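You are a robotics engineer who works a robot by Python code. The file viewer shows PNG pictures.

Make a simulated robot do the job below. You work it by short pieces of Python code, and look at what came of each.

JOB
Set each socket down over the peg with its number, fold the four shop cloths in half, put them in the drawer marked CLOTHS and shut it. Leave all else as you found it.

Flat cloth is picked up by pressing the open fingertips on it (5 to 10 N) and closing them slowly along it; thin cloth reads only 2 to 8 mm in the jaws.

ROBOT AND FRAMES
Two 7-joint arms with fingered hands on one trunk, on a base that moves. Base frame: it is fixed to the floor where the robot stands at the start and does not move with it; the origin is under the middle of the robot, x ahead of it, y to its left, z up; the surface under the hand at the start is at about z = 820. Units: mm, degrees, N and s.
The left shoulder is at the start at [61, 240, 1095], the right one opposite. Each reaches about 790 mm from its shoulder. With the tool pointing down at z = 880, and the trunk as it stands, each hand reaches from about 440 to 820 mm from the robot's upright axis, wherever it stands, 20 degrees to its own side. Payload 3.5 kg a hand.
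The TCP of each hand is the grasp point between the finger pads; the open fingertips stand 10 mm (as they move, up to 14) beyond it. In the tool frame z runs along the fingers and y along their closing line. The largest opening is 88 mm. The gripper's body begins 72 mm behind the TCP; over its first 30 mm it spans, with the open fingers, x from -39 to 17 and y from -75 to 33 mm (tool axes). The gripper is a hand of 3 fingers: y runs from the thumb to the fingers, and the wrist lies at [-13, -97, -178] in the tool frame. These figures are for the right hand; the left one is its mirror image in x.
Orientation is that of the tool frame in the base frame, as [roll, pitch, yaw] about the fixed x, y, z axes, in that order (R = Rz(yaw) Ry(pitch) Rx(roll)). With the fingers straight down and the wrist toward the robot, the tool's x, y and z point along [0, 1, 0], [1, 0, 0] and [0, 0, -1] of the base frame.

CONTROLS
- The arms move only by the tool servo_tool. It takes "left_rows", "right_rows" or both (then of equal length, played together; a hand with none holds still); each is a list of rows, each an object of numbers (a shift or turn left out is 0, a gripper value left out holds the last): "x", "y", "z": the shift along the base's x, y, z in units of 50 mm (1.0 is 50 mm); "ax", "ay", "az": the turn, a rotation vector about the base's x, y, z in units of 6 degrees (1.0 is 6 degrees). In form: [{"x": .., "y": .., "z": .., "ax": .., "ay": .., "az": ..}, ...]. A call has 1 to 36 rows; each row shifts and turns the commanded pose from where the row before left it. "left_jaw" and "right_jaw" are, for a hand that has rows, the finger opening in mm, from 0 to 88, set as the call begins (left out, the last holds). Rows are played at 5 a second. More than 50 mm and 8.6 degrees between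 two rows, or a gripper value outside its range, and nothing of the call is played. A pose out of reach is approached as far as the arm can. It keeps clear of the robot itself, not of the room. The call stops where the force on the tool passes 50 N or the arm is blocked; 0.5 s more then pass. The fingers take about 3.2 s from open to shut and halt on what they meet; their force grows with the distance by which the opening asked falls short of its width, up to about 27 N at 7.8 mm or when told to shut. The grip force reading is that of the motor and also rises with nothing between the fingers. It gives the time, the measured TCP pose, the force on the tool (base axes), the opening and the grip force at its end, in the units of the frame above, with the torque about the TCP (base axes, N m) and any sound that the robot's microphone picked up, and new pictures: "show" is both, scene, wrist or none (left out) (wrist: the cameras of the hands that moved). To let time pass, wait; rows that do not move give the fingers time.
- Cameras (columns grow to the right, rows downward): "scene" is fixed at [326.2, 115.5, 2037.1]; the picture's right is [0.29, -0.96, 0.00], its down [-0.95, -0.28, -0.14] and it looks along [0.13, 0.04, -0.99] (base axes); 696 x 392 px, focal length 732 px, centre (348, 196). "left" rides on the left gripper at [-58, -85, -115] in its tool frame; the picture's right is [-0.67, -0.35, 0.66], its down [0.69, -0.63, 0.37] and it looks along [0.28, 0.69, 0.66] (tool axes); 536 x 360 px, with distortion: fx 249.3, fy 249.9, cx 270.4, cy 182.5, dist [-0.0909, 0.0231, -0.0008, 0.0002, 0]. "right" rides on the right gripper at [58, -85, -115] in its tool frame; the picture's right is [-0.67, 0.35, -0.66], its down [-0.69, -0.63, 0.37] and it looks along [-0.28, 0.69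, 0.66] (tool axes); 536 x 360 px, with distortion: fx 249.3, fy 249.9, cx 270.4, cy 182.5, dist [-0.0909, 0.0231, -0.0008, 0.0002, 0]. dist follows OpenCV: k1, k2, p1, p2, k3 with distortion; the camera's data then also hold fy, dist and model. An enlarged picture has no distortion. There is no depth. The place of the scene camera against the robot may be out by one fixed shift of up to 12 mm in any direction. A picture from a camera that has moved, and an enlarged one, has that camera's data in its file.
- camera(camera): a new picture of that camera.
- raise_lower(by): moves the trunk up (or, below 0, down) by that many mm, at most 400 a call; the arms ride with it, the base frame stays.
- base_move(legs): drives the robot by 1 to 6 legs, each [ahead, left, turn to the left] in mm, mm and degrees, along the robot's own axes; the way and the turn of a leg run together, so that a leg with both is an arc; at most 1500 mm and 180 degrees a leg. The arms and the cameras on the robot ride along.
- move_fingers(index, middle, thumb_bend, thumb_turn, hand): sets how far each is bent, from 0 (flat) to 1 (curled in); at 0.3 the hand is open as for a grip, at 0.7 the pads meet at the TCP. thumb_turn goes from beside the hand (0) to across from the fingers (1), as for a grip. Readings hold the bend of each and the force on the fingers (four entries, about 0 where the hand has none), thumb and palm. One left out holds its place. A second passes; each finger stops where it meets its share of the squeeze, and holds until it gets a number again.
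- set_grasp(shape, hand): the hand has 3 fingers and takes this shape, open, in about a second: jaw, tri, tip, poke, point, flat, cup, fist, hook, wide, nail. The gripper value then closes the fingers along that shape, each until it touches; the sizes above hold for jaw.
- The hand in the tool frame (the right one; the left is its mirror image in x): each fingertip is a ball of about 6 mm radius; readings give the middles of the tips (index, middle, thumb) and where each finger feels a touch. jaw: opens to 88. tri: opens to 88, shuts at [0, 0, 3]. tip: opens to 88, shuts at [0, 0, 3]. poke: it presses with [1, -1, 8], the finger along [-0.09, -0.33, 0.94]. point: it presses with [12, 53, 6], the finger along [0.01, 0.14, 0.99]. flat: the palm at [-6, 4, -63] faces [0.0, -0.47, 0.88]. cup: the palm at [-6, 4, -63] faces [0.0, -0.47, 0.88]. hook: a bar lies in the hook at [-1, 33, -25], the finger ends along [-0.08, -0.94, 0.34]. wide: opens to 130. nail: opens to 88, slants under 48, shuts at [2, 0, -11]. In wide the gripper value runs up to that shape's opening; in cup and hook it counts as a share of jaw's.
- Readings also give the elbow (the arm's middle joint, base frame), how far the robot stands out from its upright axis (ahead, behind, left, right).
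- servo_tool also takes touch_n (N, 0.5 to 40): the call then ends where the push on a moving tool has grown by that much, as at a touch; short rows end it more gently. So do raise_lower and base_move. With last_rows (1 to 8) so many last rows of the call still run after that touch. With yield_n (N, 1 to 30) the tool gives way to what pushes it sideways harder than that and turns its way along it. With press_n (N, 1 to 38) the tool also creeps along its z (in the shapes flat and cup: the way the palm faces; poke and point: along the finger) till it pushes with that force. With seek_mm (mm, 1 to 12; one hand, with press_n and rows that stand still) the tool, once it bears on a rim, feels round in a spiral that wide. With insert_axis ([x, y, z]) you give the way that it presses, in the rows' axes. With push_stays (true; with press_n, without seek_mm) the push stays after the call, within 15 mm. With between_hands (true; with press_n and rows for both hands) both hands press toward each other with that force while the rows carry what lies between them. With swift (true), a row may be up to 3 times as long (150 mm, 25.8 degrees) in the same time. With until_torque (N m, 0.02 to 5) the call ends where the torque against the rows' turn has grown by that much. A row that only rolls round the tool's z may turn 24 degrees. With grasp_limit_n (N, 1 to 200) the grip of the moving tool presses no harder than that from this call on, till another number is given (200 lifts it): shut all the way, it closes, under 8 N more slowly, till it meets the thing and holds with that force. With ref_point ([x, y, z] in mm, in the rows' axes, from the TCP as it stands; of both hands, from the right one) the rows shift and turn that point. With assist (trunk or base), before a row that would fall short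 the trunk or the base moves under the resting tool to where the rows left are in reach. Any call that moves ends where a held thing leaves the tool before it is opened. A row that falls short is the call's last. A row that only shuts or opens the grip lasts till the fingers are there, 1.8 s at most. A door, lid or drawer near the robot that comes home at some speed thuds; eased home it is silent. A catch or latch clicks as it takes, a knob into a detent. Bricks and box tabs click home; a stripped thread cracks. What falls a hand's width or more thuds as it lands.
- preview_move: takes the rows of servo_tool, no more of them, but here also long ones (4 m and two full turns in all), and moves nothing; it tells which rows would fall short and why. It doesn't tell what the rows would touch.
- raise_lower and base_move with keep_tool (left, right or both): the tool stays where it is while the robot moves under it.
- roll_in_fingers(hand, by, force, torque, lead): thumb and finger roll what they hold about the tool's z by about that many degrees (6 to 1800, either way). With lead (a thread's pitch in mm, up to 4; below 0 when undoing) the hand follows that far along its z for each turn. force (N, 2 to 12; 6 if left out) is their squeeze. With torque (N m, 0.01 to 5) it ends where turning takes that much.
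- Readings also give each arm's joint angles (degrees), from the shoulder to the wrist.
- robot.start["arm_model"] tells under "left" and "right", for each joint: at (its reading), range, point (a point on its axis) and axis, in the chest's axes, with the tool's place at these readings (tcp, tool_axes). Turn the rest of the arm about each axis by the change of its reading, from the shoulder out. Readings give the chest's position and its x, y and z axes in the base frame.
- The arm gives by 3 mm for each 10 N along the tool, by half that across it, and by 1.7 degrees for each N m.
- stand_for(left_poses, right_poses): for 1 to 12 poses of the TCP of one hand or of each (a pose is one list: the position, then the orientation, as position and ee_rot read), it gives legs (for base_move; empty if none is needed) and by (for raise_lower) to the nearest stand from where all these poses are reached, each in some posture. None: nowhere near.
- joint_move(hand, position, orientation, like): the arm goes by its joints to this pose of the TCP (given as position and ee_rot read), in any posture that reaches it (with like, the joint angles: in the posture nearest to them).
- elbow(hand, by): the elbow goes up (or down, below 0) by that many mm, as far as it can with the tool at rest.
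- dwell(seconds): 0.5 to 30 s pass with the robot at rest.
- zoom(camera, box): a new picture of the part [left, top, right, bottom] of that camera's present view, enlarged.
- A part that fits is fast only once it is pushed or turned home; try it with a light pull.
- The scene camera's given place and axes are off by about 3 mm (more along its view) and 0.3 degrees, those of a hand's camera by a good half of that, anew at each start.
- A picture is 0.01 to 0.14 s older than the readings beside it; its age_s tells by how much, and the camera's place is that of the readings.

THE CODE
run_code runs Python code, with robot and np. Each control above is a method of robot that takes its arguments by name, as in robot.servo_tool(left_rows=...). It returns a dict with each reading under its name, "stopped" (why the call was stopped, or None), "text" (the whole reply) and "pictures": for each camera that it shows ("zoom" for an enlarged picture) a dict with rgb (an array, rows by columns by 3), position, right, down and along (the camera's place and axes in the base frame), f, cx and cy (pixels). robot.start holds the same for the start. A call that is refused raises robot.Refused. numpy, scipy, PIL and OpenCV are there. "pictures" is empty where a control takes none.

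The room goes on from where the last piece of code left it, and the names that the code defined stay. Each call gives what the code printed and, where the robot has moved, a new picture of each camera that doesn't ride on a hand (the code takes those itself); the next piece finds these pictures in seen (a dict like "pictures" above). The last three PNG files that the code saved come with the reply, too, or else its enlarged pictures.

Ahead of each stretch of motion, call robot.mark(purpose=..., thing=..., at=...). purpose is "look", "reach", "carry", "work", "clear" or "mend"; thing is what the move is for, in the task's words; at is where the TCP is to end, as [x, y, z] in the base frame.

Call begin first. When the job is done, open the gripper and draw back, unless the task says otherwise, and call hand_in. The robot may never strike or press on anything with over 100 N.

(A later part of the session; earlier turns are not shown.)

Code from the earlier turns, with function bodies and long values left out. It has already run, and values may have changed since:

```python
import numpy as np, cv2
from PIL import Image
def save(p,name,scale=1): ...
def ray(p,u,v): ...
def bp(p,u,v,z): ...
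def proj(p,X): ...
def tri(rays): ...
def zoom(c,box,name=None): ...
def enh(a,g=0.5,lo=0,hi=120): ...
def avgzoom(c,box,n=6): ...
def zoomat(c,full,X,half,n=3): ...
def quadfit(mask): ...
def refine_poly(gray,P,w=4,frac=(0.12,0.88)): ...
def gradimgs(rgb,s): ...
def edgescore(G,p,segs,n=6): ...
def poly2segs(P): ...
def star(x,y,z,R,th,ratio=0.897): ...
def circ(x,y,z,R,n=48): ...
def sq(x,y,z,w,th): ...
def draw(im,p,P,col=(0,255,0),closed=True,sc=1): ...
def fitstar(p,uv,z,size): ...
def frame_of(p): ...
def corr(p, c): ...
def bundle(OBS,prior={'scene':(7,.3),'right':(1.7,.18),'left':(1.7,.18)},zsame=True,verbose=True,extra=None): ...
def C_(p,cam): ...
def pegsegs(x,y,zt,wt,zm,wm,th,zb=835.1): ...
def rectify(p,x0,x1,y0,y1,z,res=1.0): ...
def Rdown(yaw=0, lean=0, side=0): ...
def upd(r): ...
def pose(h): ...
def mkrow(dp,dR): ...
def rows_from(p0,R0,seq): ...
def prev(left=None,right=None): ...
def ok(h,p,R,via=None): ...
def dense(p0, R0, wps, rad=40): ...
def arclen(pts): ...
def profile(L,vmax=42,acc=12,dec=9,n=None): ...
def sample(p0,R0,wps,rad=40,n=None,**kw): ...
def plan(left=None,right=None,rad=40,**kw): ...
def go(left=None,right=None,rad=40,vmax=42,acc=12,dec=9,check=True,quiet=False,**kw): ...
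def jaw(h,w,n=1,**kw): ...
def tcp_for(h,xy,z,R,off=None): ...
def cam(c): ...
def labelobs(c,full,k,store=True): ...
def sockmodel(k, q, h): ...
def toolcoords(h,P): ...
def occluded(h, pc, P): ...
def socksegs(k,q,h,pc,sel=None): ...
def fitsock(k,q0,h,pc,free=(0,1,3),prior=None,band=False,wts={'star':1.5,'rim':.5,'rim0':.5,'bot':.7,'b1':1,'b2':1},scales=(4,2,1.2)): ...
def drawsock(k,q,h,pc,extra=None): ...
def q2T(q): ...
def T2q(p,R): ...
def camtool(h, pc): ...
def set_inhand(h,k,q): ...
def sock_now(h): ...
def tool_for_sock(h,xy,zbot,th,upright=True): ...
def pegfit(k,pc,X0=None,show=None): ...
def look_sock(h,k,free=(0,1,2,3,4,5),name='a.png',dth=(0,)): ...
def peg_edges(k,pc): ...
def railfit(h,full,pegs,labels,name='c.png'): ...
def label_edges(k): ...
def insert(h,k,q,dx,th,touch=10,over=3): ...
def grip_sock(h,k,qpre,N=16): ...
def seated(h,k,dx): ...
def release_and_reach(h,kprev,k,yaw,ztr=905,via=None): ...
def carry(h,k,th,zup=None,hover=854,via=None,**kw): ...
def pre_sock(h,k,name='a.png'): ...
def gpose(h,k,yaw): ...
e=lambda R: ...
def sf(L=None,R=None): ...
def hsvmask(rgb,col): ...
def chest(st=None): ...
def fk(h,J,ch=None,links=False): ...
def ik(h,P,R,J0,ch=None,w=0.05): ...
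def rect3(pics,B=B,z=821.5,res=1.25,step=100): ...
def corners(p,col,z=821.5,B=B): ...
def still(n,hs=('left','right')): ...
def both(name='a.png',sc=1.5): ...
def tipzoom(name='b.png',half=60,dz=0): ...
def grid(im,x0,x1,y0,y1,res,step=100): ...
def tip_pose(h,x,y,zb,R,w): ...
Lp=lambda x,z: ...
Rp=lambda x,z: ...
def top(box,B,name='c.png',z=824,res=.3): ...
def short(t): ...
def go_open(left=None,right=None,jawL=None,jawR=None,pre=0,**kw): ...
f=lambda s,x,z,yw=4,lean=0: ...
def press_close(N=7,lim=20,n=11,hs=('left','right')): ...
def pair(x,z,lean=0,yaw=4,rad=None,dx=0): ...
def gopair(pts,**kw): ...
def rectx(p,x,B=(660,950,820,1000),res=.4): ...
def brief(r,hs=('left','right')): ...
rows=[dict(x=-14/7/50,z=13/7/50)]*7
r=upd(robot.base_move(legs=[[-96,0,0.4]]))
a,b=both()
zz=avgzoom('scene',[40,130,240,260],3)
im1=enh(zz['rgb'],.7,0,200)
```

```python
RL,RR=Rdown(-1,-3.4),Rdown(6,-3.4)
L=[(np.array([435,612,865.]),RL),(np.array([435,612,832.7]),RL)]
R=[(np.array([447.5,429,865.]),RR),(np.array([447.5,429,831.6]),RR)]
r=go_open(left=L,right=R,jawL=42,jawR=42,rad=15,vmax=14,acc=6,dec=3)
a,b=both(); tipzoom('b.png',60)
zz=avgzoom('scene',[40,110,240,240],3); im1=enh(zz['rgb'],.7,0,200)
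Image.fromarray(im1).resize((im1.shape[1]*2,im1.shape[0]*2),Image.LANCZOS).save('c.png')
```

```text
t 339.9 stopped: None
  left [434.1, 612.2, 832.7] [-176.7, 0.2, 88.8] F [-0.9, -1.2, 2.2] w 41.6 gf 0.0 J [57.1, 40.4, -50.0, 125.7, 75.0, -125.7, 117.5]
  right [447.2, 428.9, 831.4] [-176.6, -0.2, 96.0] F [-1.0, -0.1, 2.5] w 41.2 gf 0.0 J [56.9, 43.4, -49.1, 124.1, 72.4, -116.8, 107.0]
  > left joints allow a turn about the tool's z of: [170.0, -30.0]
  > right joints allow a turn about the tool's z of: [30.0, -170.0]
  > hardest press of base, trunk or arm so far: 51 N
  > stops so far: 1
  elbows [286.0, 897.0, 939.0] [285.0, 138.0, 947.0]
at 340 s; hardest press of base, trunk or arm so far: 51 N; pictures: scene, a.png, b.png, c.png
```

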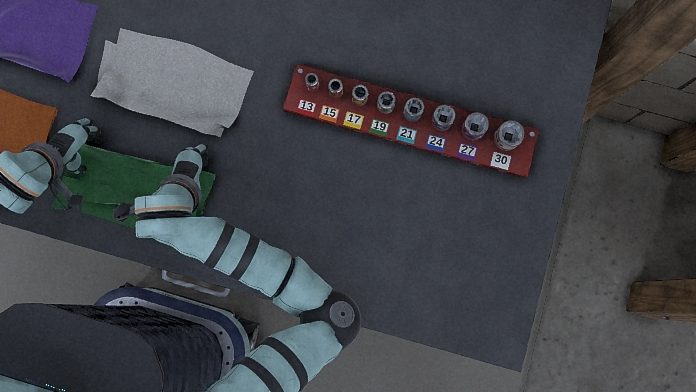

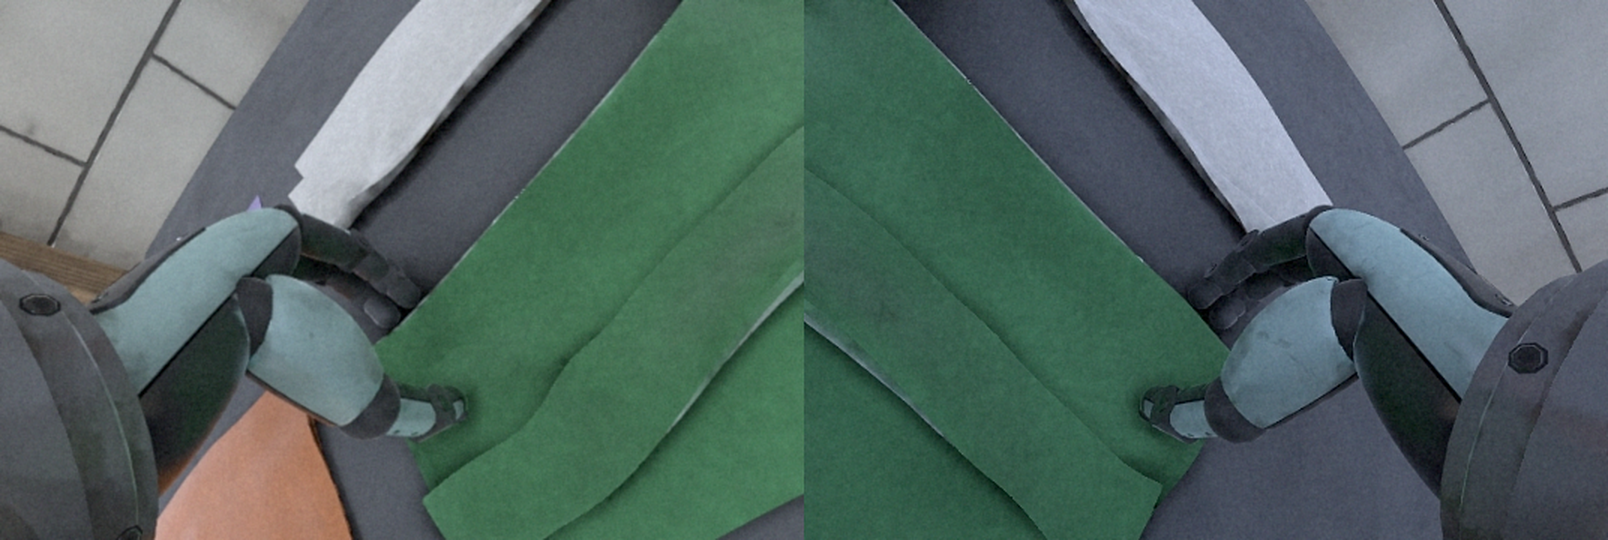

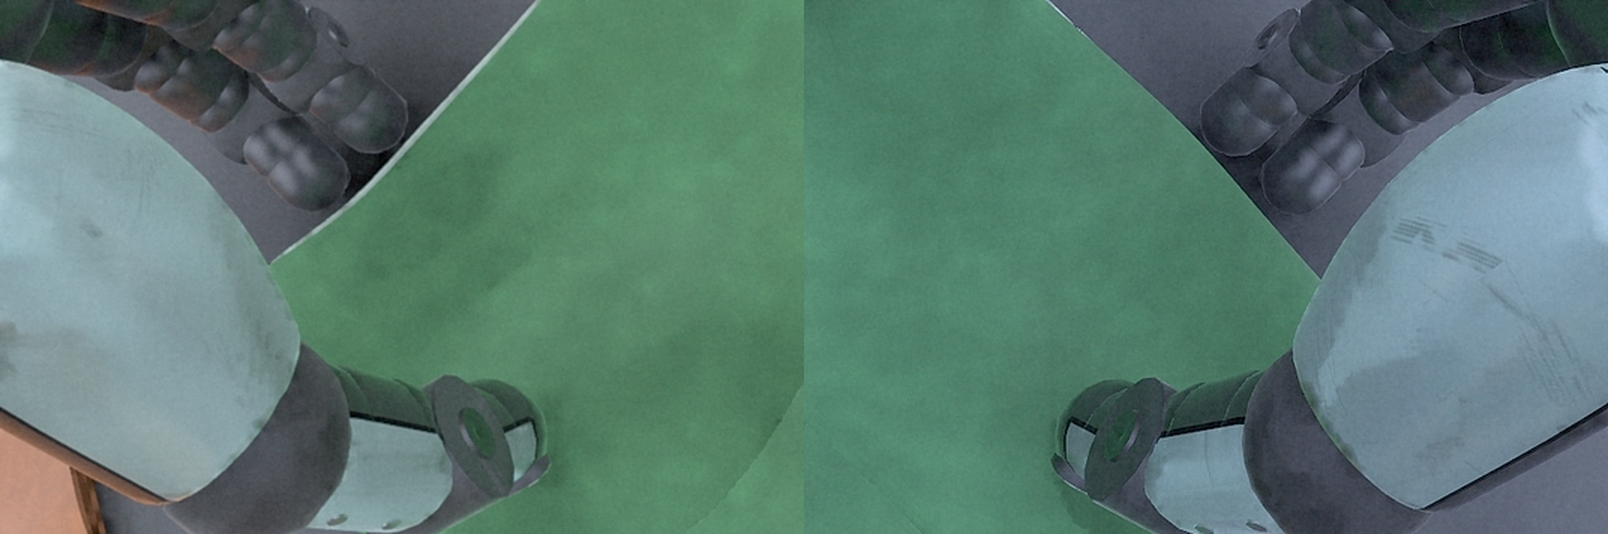

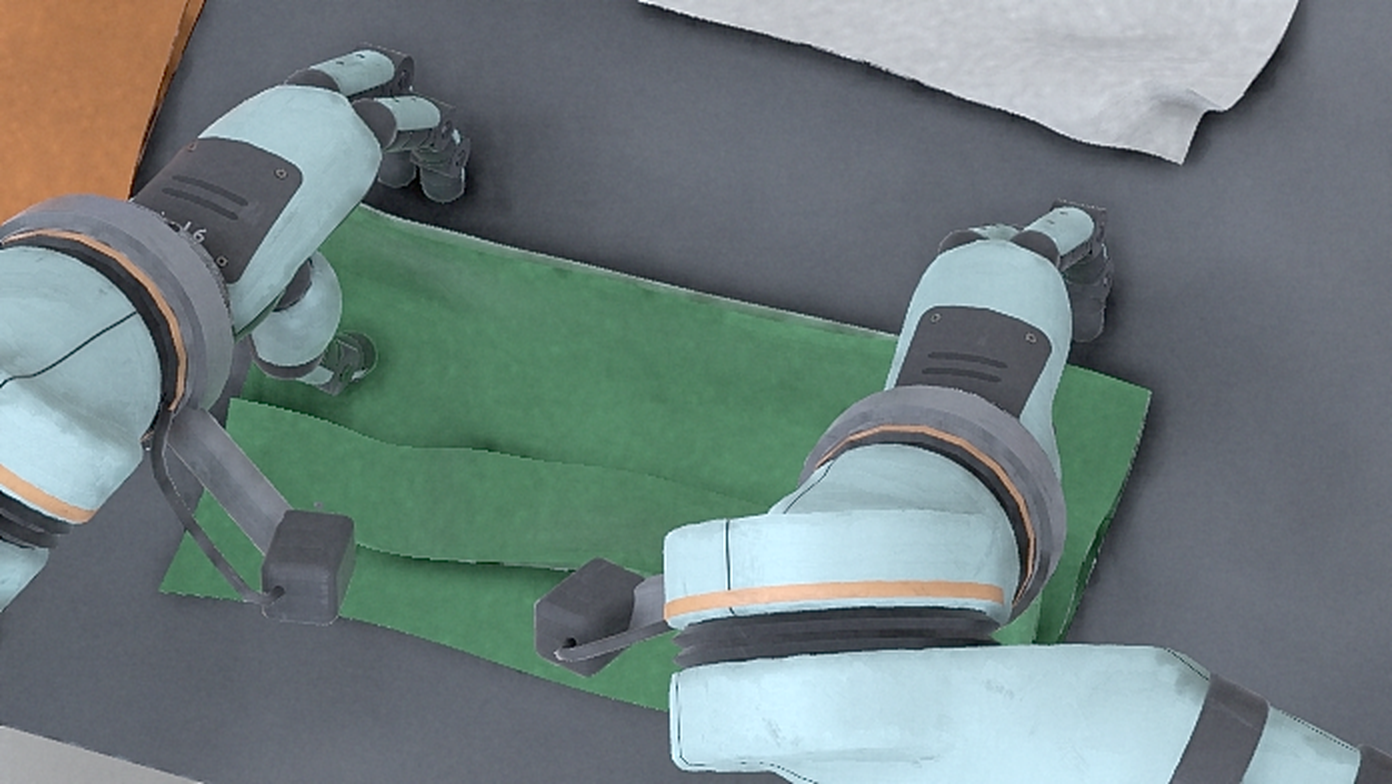

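```python
rows=[dict(z=-1.0/50,x=-1/50)]+[dict(x=-12/6/50)]*6+[dict(x=0)]*4
r=upd(robot.servo_tool(left_rows=rows,right_rows=rows,left_jaw=0,right_jaw=0,grasp_limit_n=14)); brief(r)
print(r['left_fingertips'],r['right_fingertips'])
a,b=both(); tipzoom('b.png',60)
zz=avgzoom('scene',[40,110,240,240],3); im1=enh(zz['rgb'],.7,0,200)
Image.fromarray(im1).resize((im1.shape[1]*2,im1.shape[0]*2),Image.LANCZOS).save('c.png')
```

```text
t 342.6 stopped: None
  left [421.3, 611.3, 832.6] [-176.7, 0.2, 88.8] F [1.9, -3.3, 4.5] w 0.0 gf 14.1 J [56.7, 40.6, -51.0, 128.1, 76.0, -128.0, 120.7]
  right [434.4, 429.1, 831.2] [-176.7, -0.2, 96.0] F [8.7, -1.6, 1.1] w 0.0 gf 13.9 J [56.4, 43.7, -49.8, 126.6, 73.1, -118.8, 109.7]
  > left joints allow a turn about the tool's z of: [180.0, -20.0]
  > right joints allow a turn about the tool's z of: [30.0, -170.0]
  > hardest press of base, trunk or arm so far: 51 N
  > stops so far: 1
  elbows [285.0, 899.0, 938.0] [283.0, 136.0, 946.0]
[[-5.0, 1.8, 3.2], [11.0, -0.6, 4.8], [0.1, -7.8, 4.5]] [[4.9, 1.7, 3.2], [-9.3, -0.2, 4.6], [0.3, -9.8, 2.1]]
at 343 s; hardest press of base, trunk or arm so far: 51 N; pictures: scene, a.png, b.png, c.png
```

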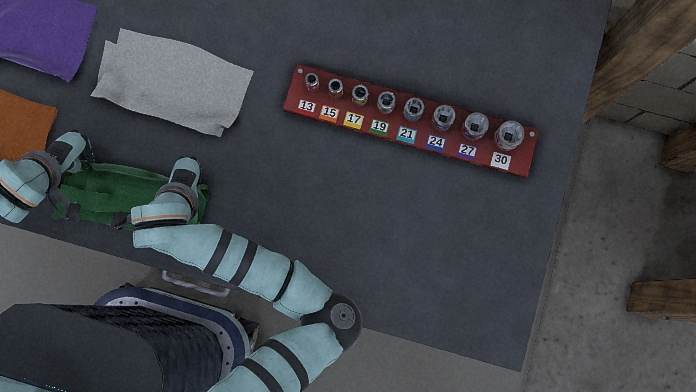

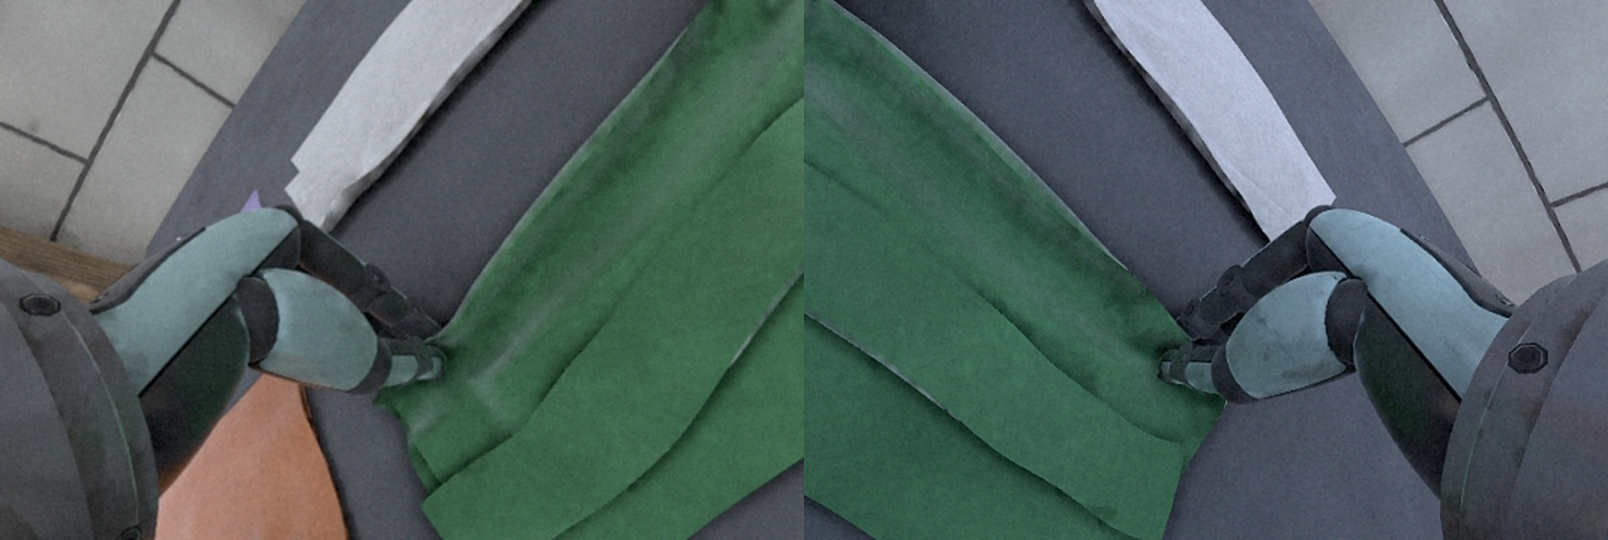

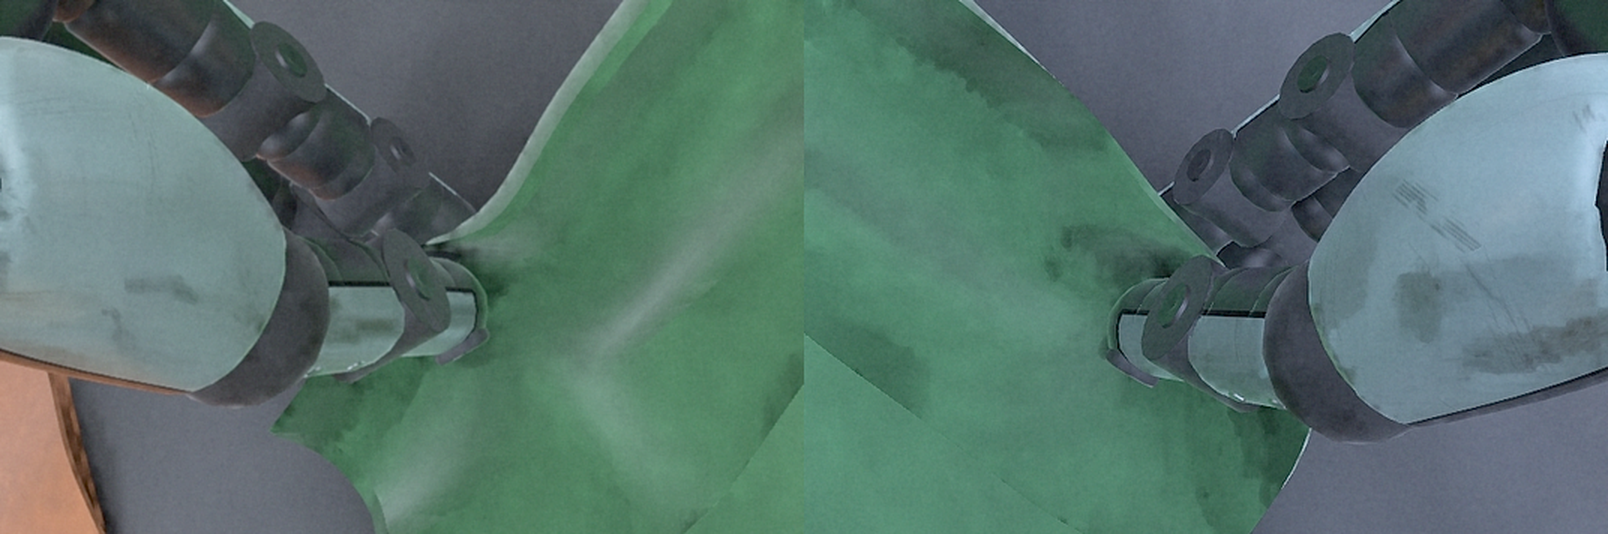

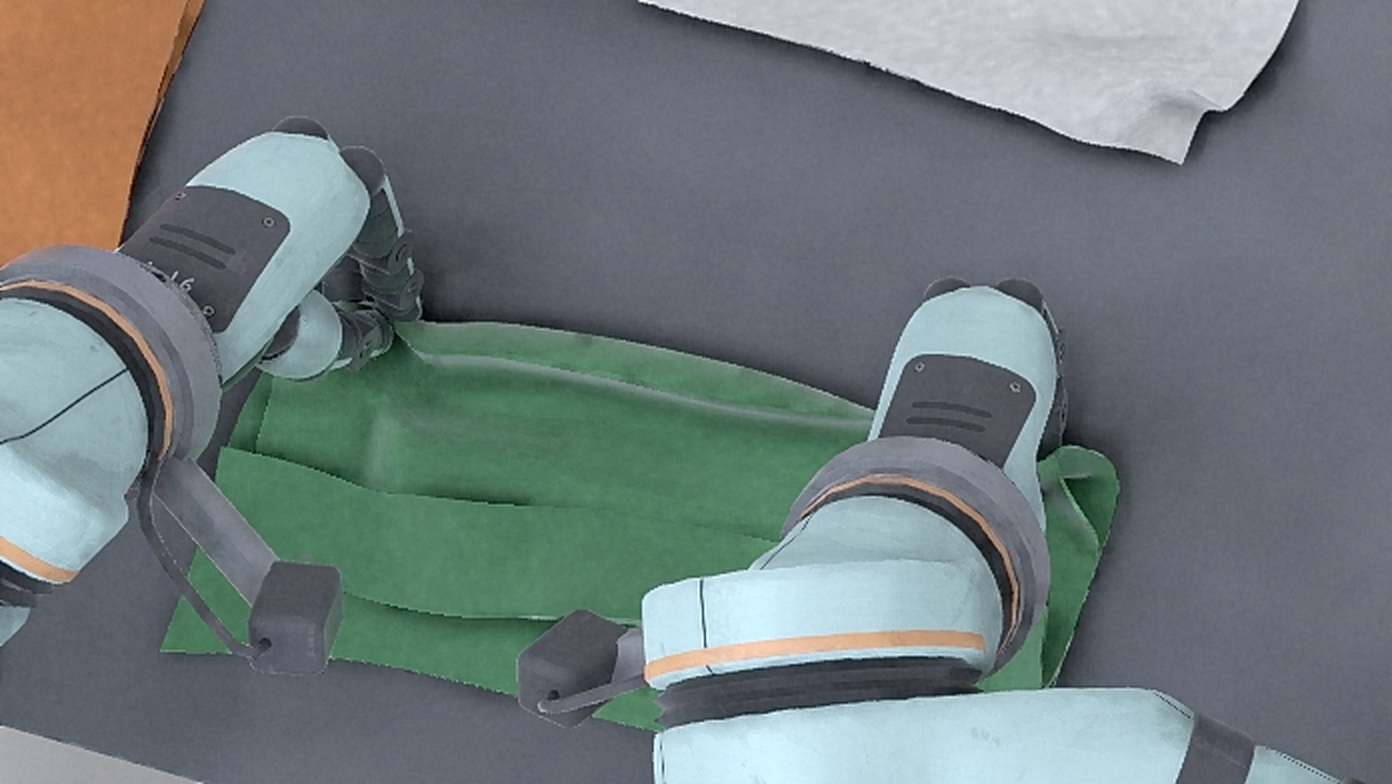

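```python
robot.mark(purpose='mend',thing='green shop cloth',at=[450,520,972])
yl,yr=610.5,429.5
r=go(left=[(np.array([422,610.5,862.]),Rdown(-2,-2))],right=[(np.array([433,429.5,861.]),Rdown(5,-2))],vmax=10,acc=4,dec=5,quiet=True); print(r['left_grip_width'],r['left_finger_force'],r['right_grip_width'],r['right_finger_force'],r['stopped'],r['left_contact_force'],r['right_contact_force'])
a,b=both()
if r['stopped'] is None and min(r['left_finger_force'],r['right_finger_force'])>12:
    r=gopair([pair(425,920,0,dx=2),pair(450,972,0)],vmax=16,acc=6,dec=6)
    a,b=both()
zz=avgzoom('scene',[30,90,230,220],3); im1=enh(zz['rgb'],.7,0,200)
Image.fromarray(im1).resize((im1.shape[1]*2,im1.shape[0]*2),Image.LANCZOS).save('b.png')
Image.fromarray(enh(np.hstack([rectx(a,442,B=(370,660,820,1000)),rectx(b,442,B=(370,660,820,1000))]),.7,0,200)).save('c.png')
```

```text
0.0 14.0 0.0 13.6 None [-0.4, -0.2, -1.8] [-1.5, -0.9, 1.1]
t 346.9 stopped: None
  left [450.2, 610.0, 971.5] [179.8, 0.0, 85.8] F [0.8, -0.1, -1.3] w 0.0 gf 13.8 J [77.5, 46.3, -43.9, 126.9, 102.6, -135.7, 125.7]
  right [450.9, 429.6, 971.4] [179.6, 0.0, 93.9] F [-2.2, 0.2, 0.9] w 0.0 gf 14.5 J [77.5, 49.1, -44.4, 127.9, 101.9, -132.9, 124.6]
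  > left joints allow a turn about the tool's z of: [130.0, -90.0]
  > right joints allow a turn about the tool's z of: [90.0, -130.0]
  > hardest press of base, trunk or arm so far: 51 N
  > stops so far: 1
  elbows [333.0, 895.0, 1043.0] [330.0, 142.0, 1049.0]
at 348 s; hardest press of base, trunk or arm so far: 51 N; pictures: scene, a.png, b.png, c.png
```

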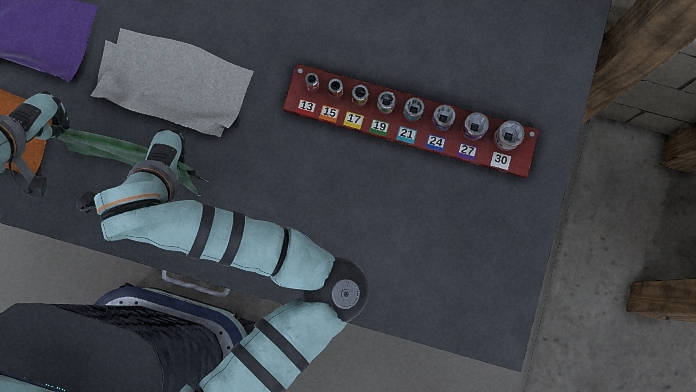

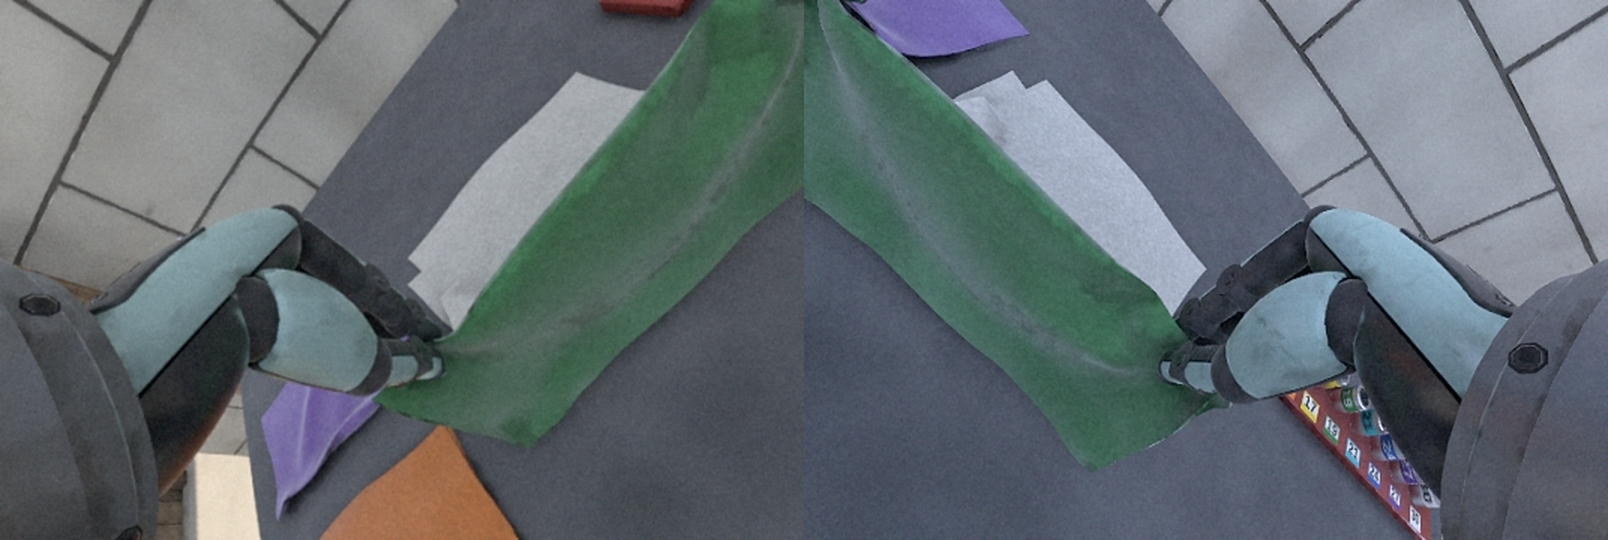

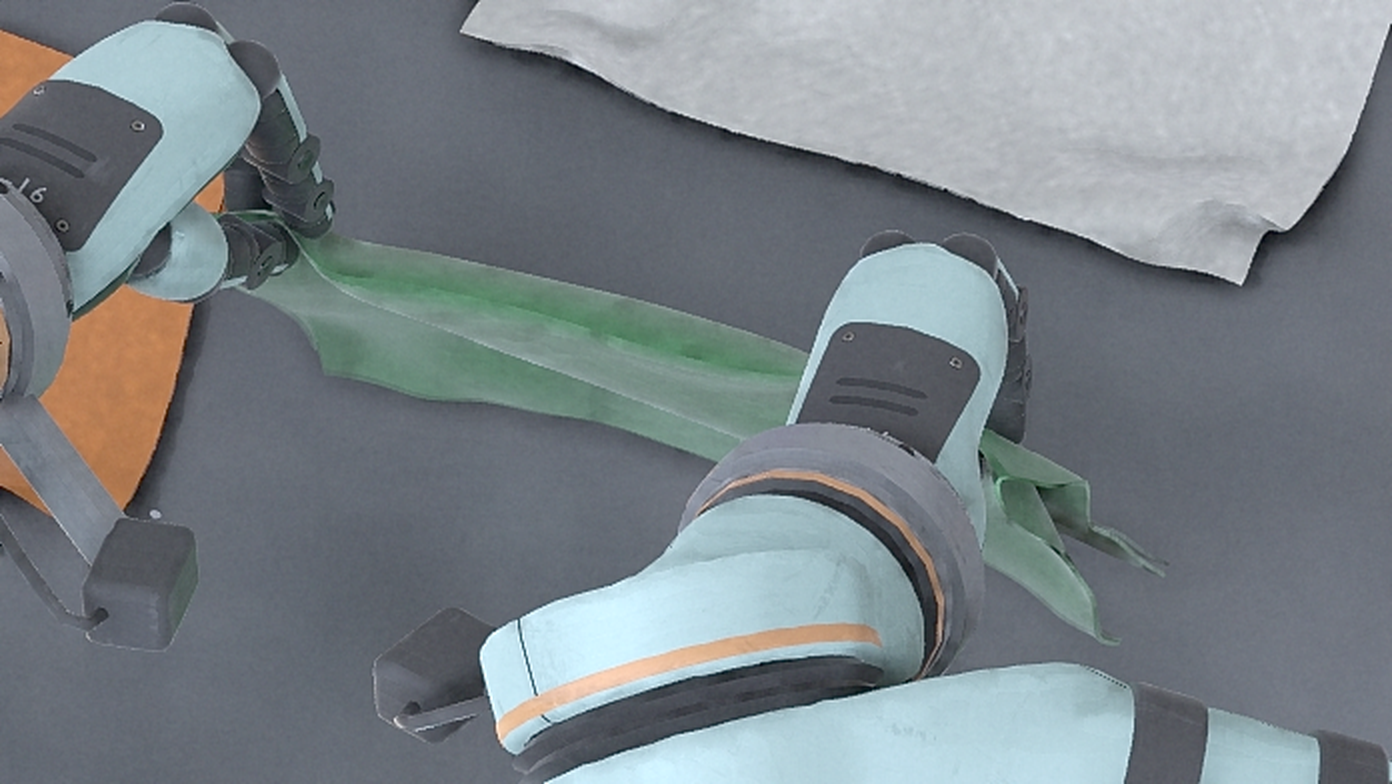

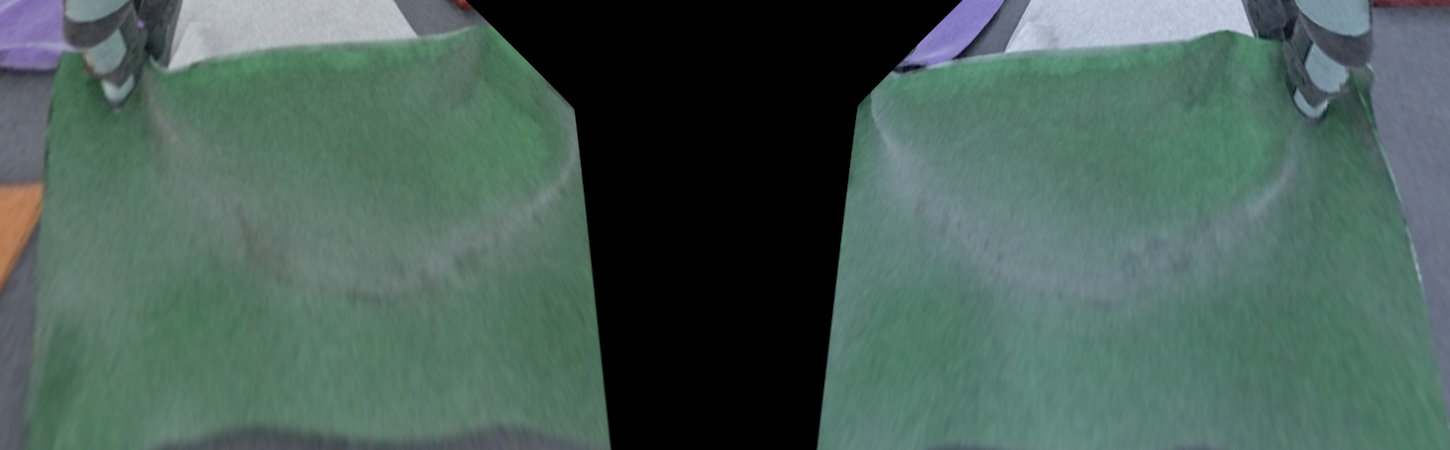

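```python
robot.mark(purpose='work',thing='green shop cloth',at=[380,520,844])
pts=[pair(516,964,0),pair(518,942,0),pair(462,917,2),pair(400,864,8)]
r=gopair(pts,rad=14,vmax=15,acc=5,dec=8)
if min(r['left_elbow'][2],r['right_elbow'][2])>935:
    r=gopair([pair(378,844,12)],vmax=12,acc=6,dec=4)
a,b=both()
zz=avgzoom('scene',[30,100,230,230],3); im1=enh(zz['rgb'],.7,0,200)
Image.fromarray(im1).resize((im1.shape[1]*2,im1.shape[0]*2),Image.LANCZOS).save('b.png')
```

```text
t 351.8 stopped: None
  left [399.5, 610.7, 863.7] [172.1, -0.3, 85.9] F [0.5, -0.2, 1.4] w 0.0 gf 14.5 J [54.2, 40.3, -51.6, 139.4, 69.5, -136.5, 125.3]
  right [399.3, 429.3, 863.1] [172.2, 0.1, 94.0] F [-0.3, 0.3, 2.2] w 0.0 gf 14.0 J [55.0, 43.4, -52.6, 140.4, 69.3, -133.9, 125.9]
  > left joints allow a turn about the tool's z of: [330.0, -10.0]
  > right joints allow a turn about the tool's z of: [10.0, -330.0]
  > hardest press of base, trunk or arm so far: 51 N
  > stops so far: 1
  elbows [276.0, 900.0, 928.0] [278.0, 136.0, 939.0]
at 352 s; hardest press of base, trunk or arm so far: 51 N; pictures: scene, a.png, b.png
```

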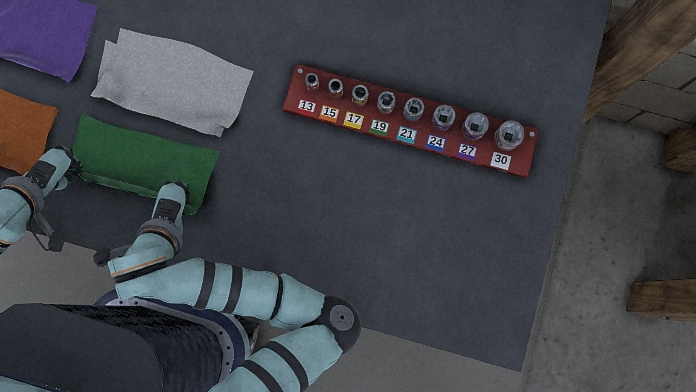

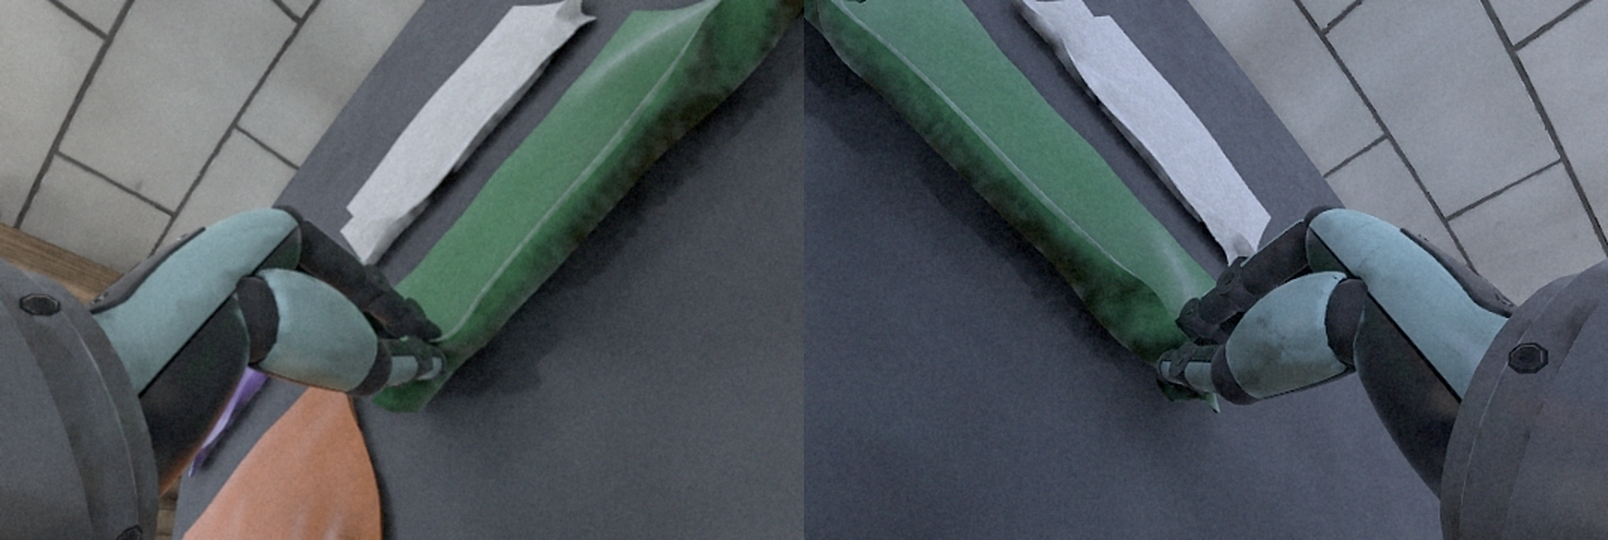

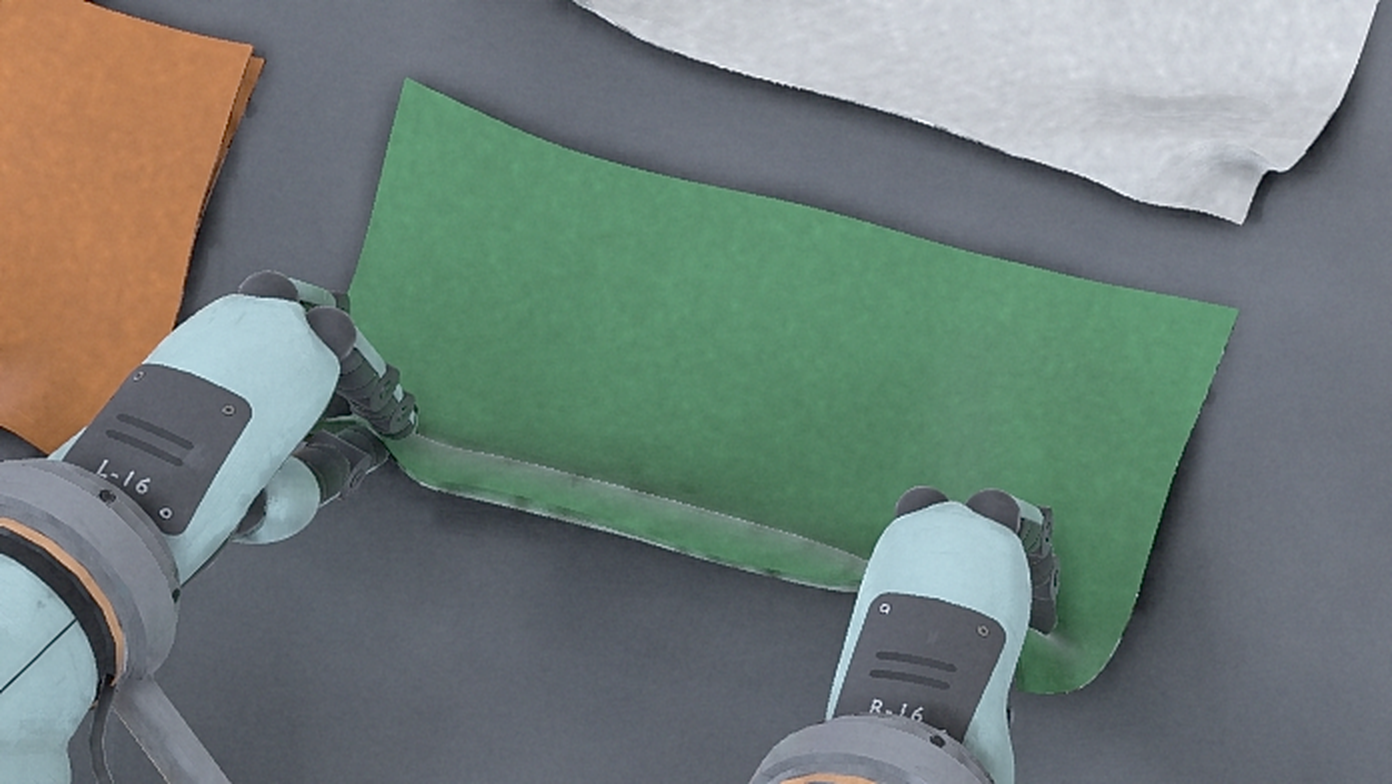

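```python
r=gopair([pair(379,845,7)],vmax=10,acc=5,dec=4,quiet=True); print(r['left_elbow'],r['right_elbow'],r['stopped'])
robot.mark(purpose='clear',thing='green shop cloth',at=[385,520,905])
rows=[dict(x=-6/7/50,z=5/7/50)]*7
r=upd(robot.servo_tool(left_rows=rows,right_rows=rows,left_jaw=56,right_jaw=56)); print(r['left_position'],r['left_contact_force'],r['right_contact_force'],r['stopped'])
r=gopair([pair(374,880,3),pair(385,905,0)],rad=15,vmax=14,acc=5,dec=6)
a,b=both()
zz=avgzoom('scene',[30,100,230,230],3); im1=enh(zz['rgb'],.7,0,200)
Image.fromarray(im1).resize((im1.shape[1]*2,im1.shape[0]*2),Image.LANCZOS).save('b.png')
Image.fromarray(enh(rect3([a,b],B=(280,560,350,700),z=826,res=.45,step=50),.7,0,200)).save('c.png')
```

```text
[263.0, 902.0, 914.0] [266.0, 135.0, 924.0] None
[372.4, 610.2, 849.8] [-0.6, -0.7, -0.2] [-2.2, 0.2, 0.7] None
t 356.8 stopped: None
  left [385.5, 610.8, 905.8] [-180.0, -0.2, 86.0] F [-0.8, -0.6, 0.8] w 56.8 gf 0.0 J [68.1, 44.9, -51.0, 139.9, 97.4, -142.2, 139.6]
  right [384.7, 429.2, 903.9] [-179.9, 0.0, 94.0] F [-1.1, 0.7, 0.1] w 57.1 gf 0.1 J [66.3, 46.3, -49.7, 141.0, 96.9, -141.6, 138.6]
  > left joints allow a turn about the tool's z of: [160.0, -20.0]
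  > right joints allow a turn about the tool's z of: [20.0, -160.0]
  > hardest press of base, trunk or arm so far: 51 N
  > stops so far: 1
  elbows [314.0, 901.0, 996.0] [310.0, 139.0, 992.0]
at 357 s; hardest press of base, trunk or arm so far: 51 N; pictures: scene, a.png, b.png, c.png
```

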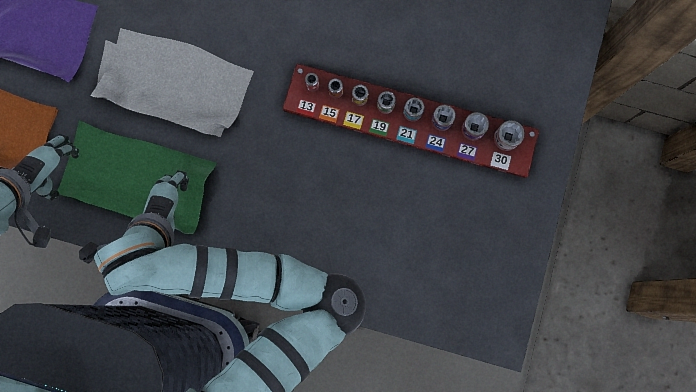

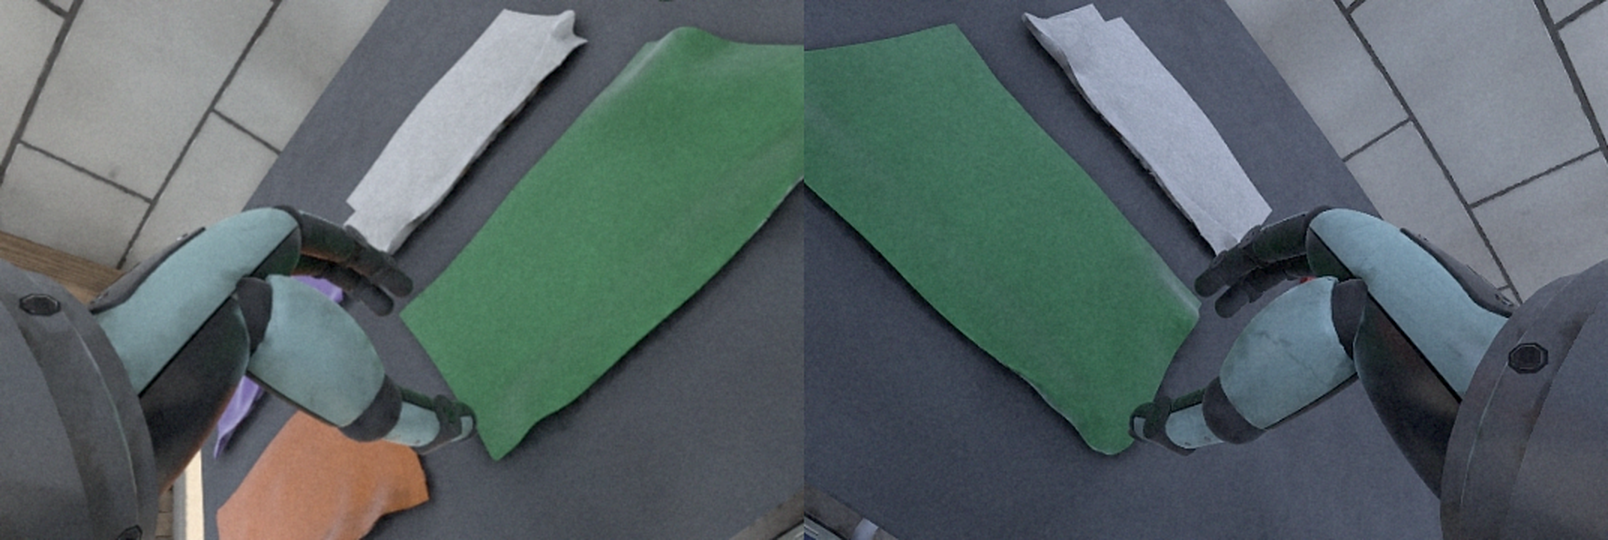

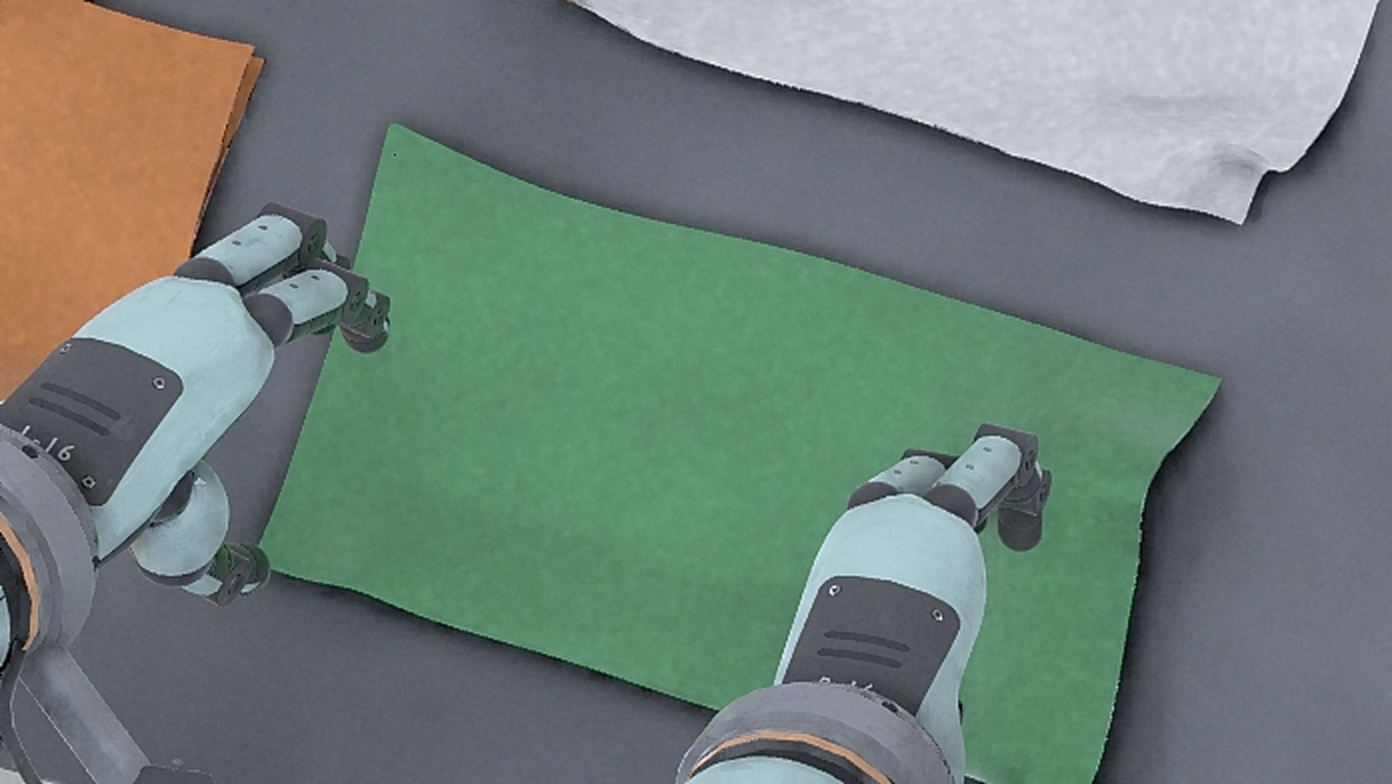

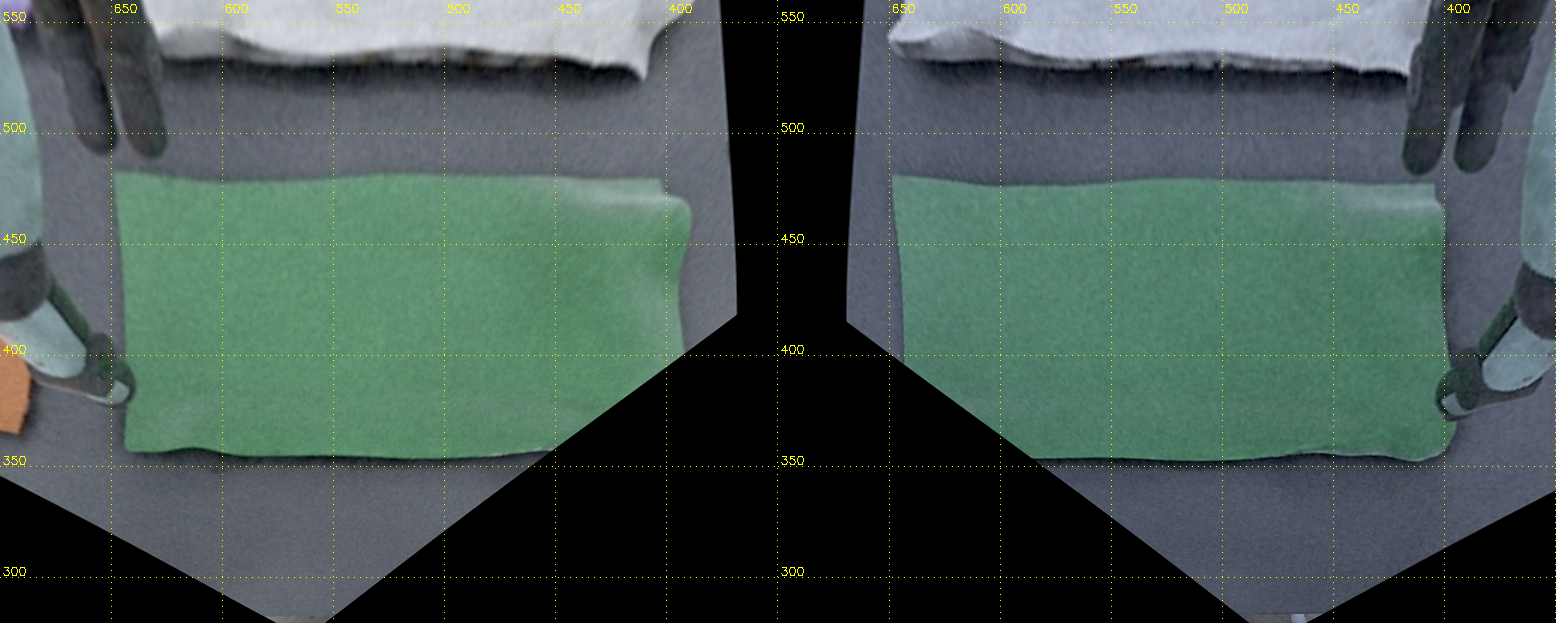

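```python
robot.mark(purpose='reach',thing='drawer marked CLOTHS',at=[264,392,755])
r=upd(robot.base_move(legs=[[-225,0,-0.2]])); print(r['robot x, y, heading'],r['stopped'],r['left_position'],r['right_position'],r['stands out'])
a,b=both()
s=cam('scene'); Image.fromarray(enh(s['rgb'],.8,0,220)).resize((1392,784),Image.LANCZOS).save('b.png')
```

```text
[-249.2, 526.4, 0.1] None [160.9, 608.7, 905.3] [159.4, 427.0, 903.7] [470.0, 260.0, 450.0, 460.0]
at 359 s; hardest press of base, trunk or arm so far: 51 N; pictures: scene, a.png, b.png
```

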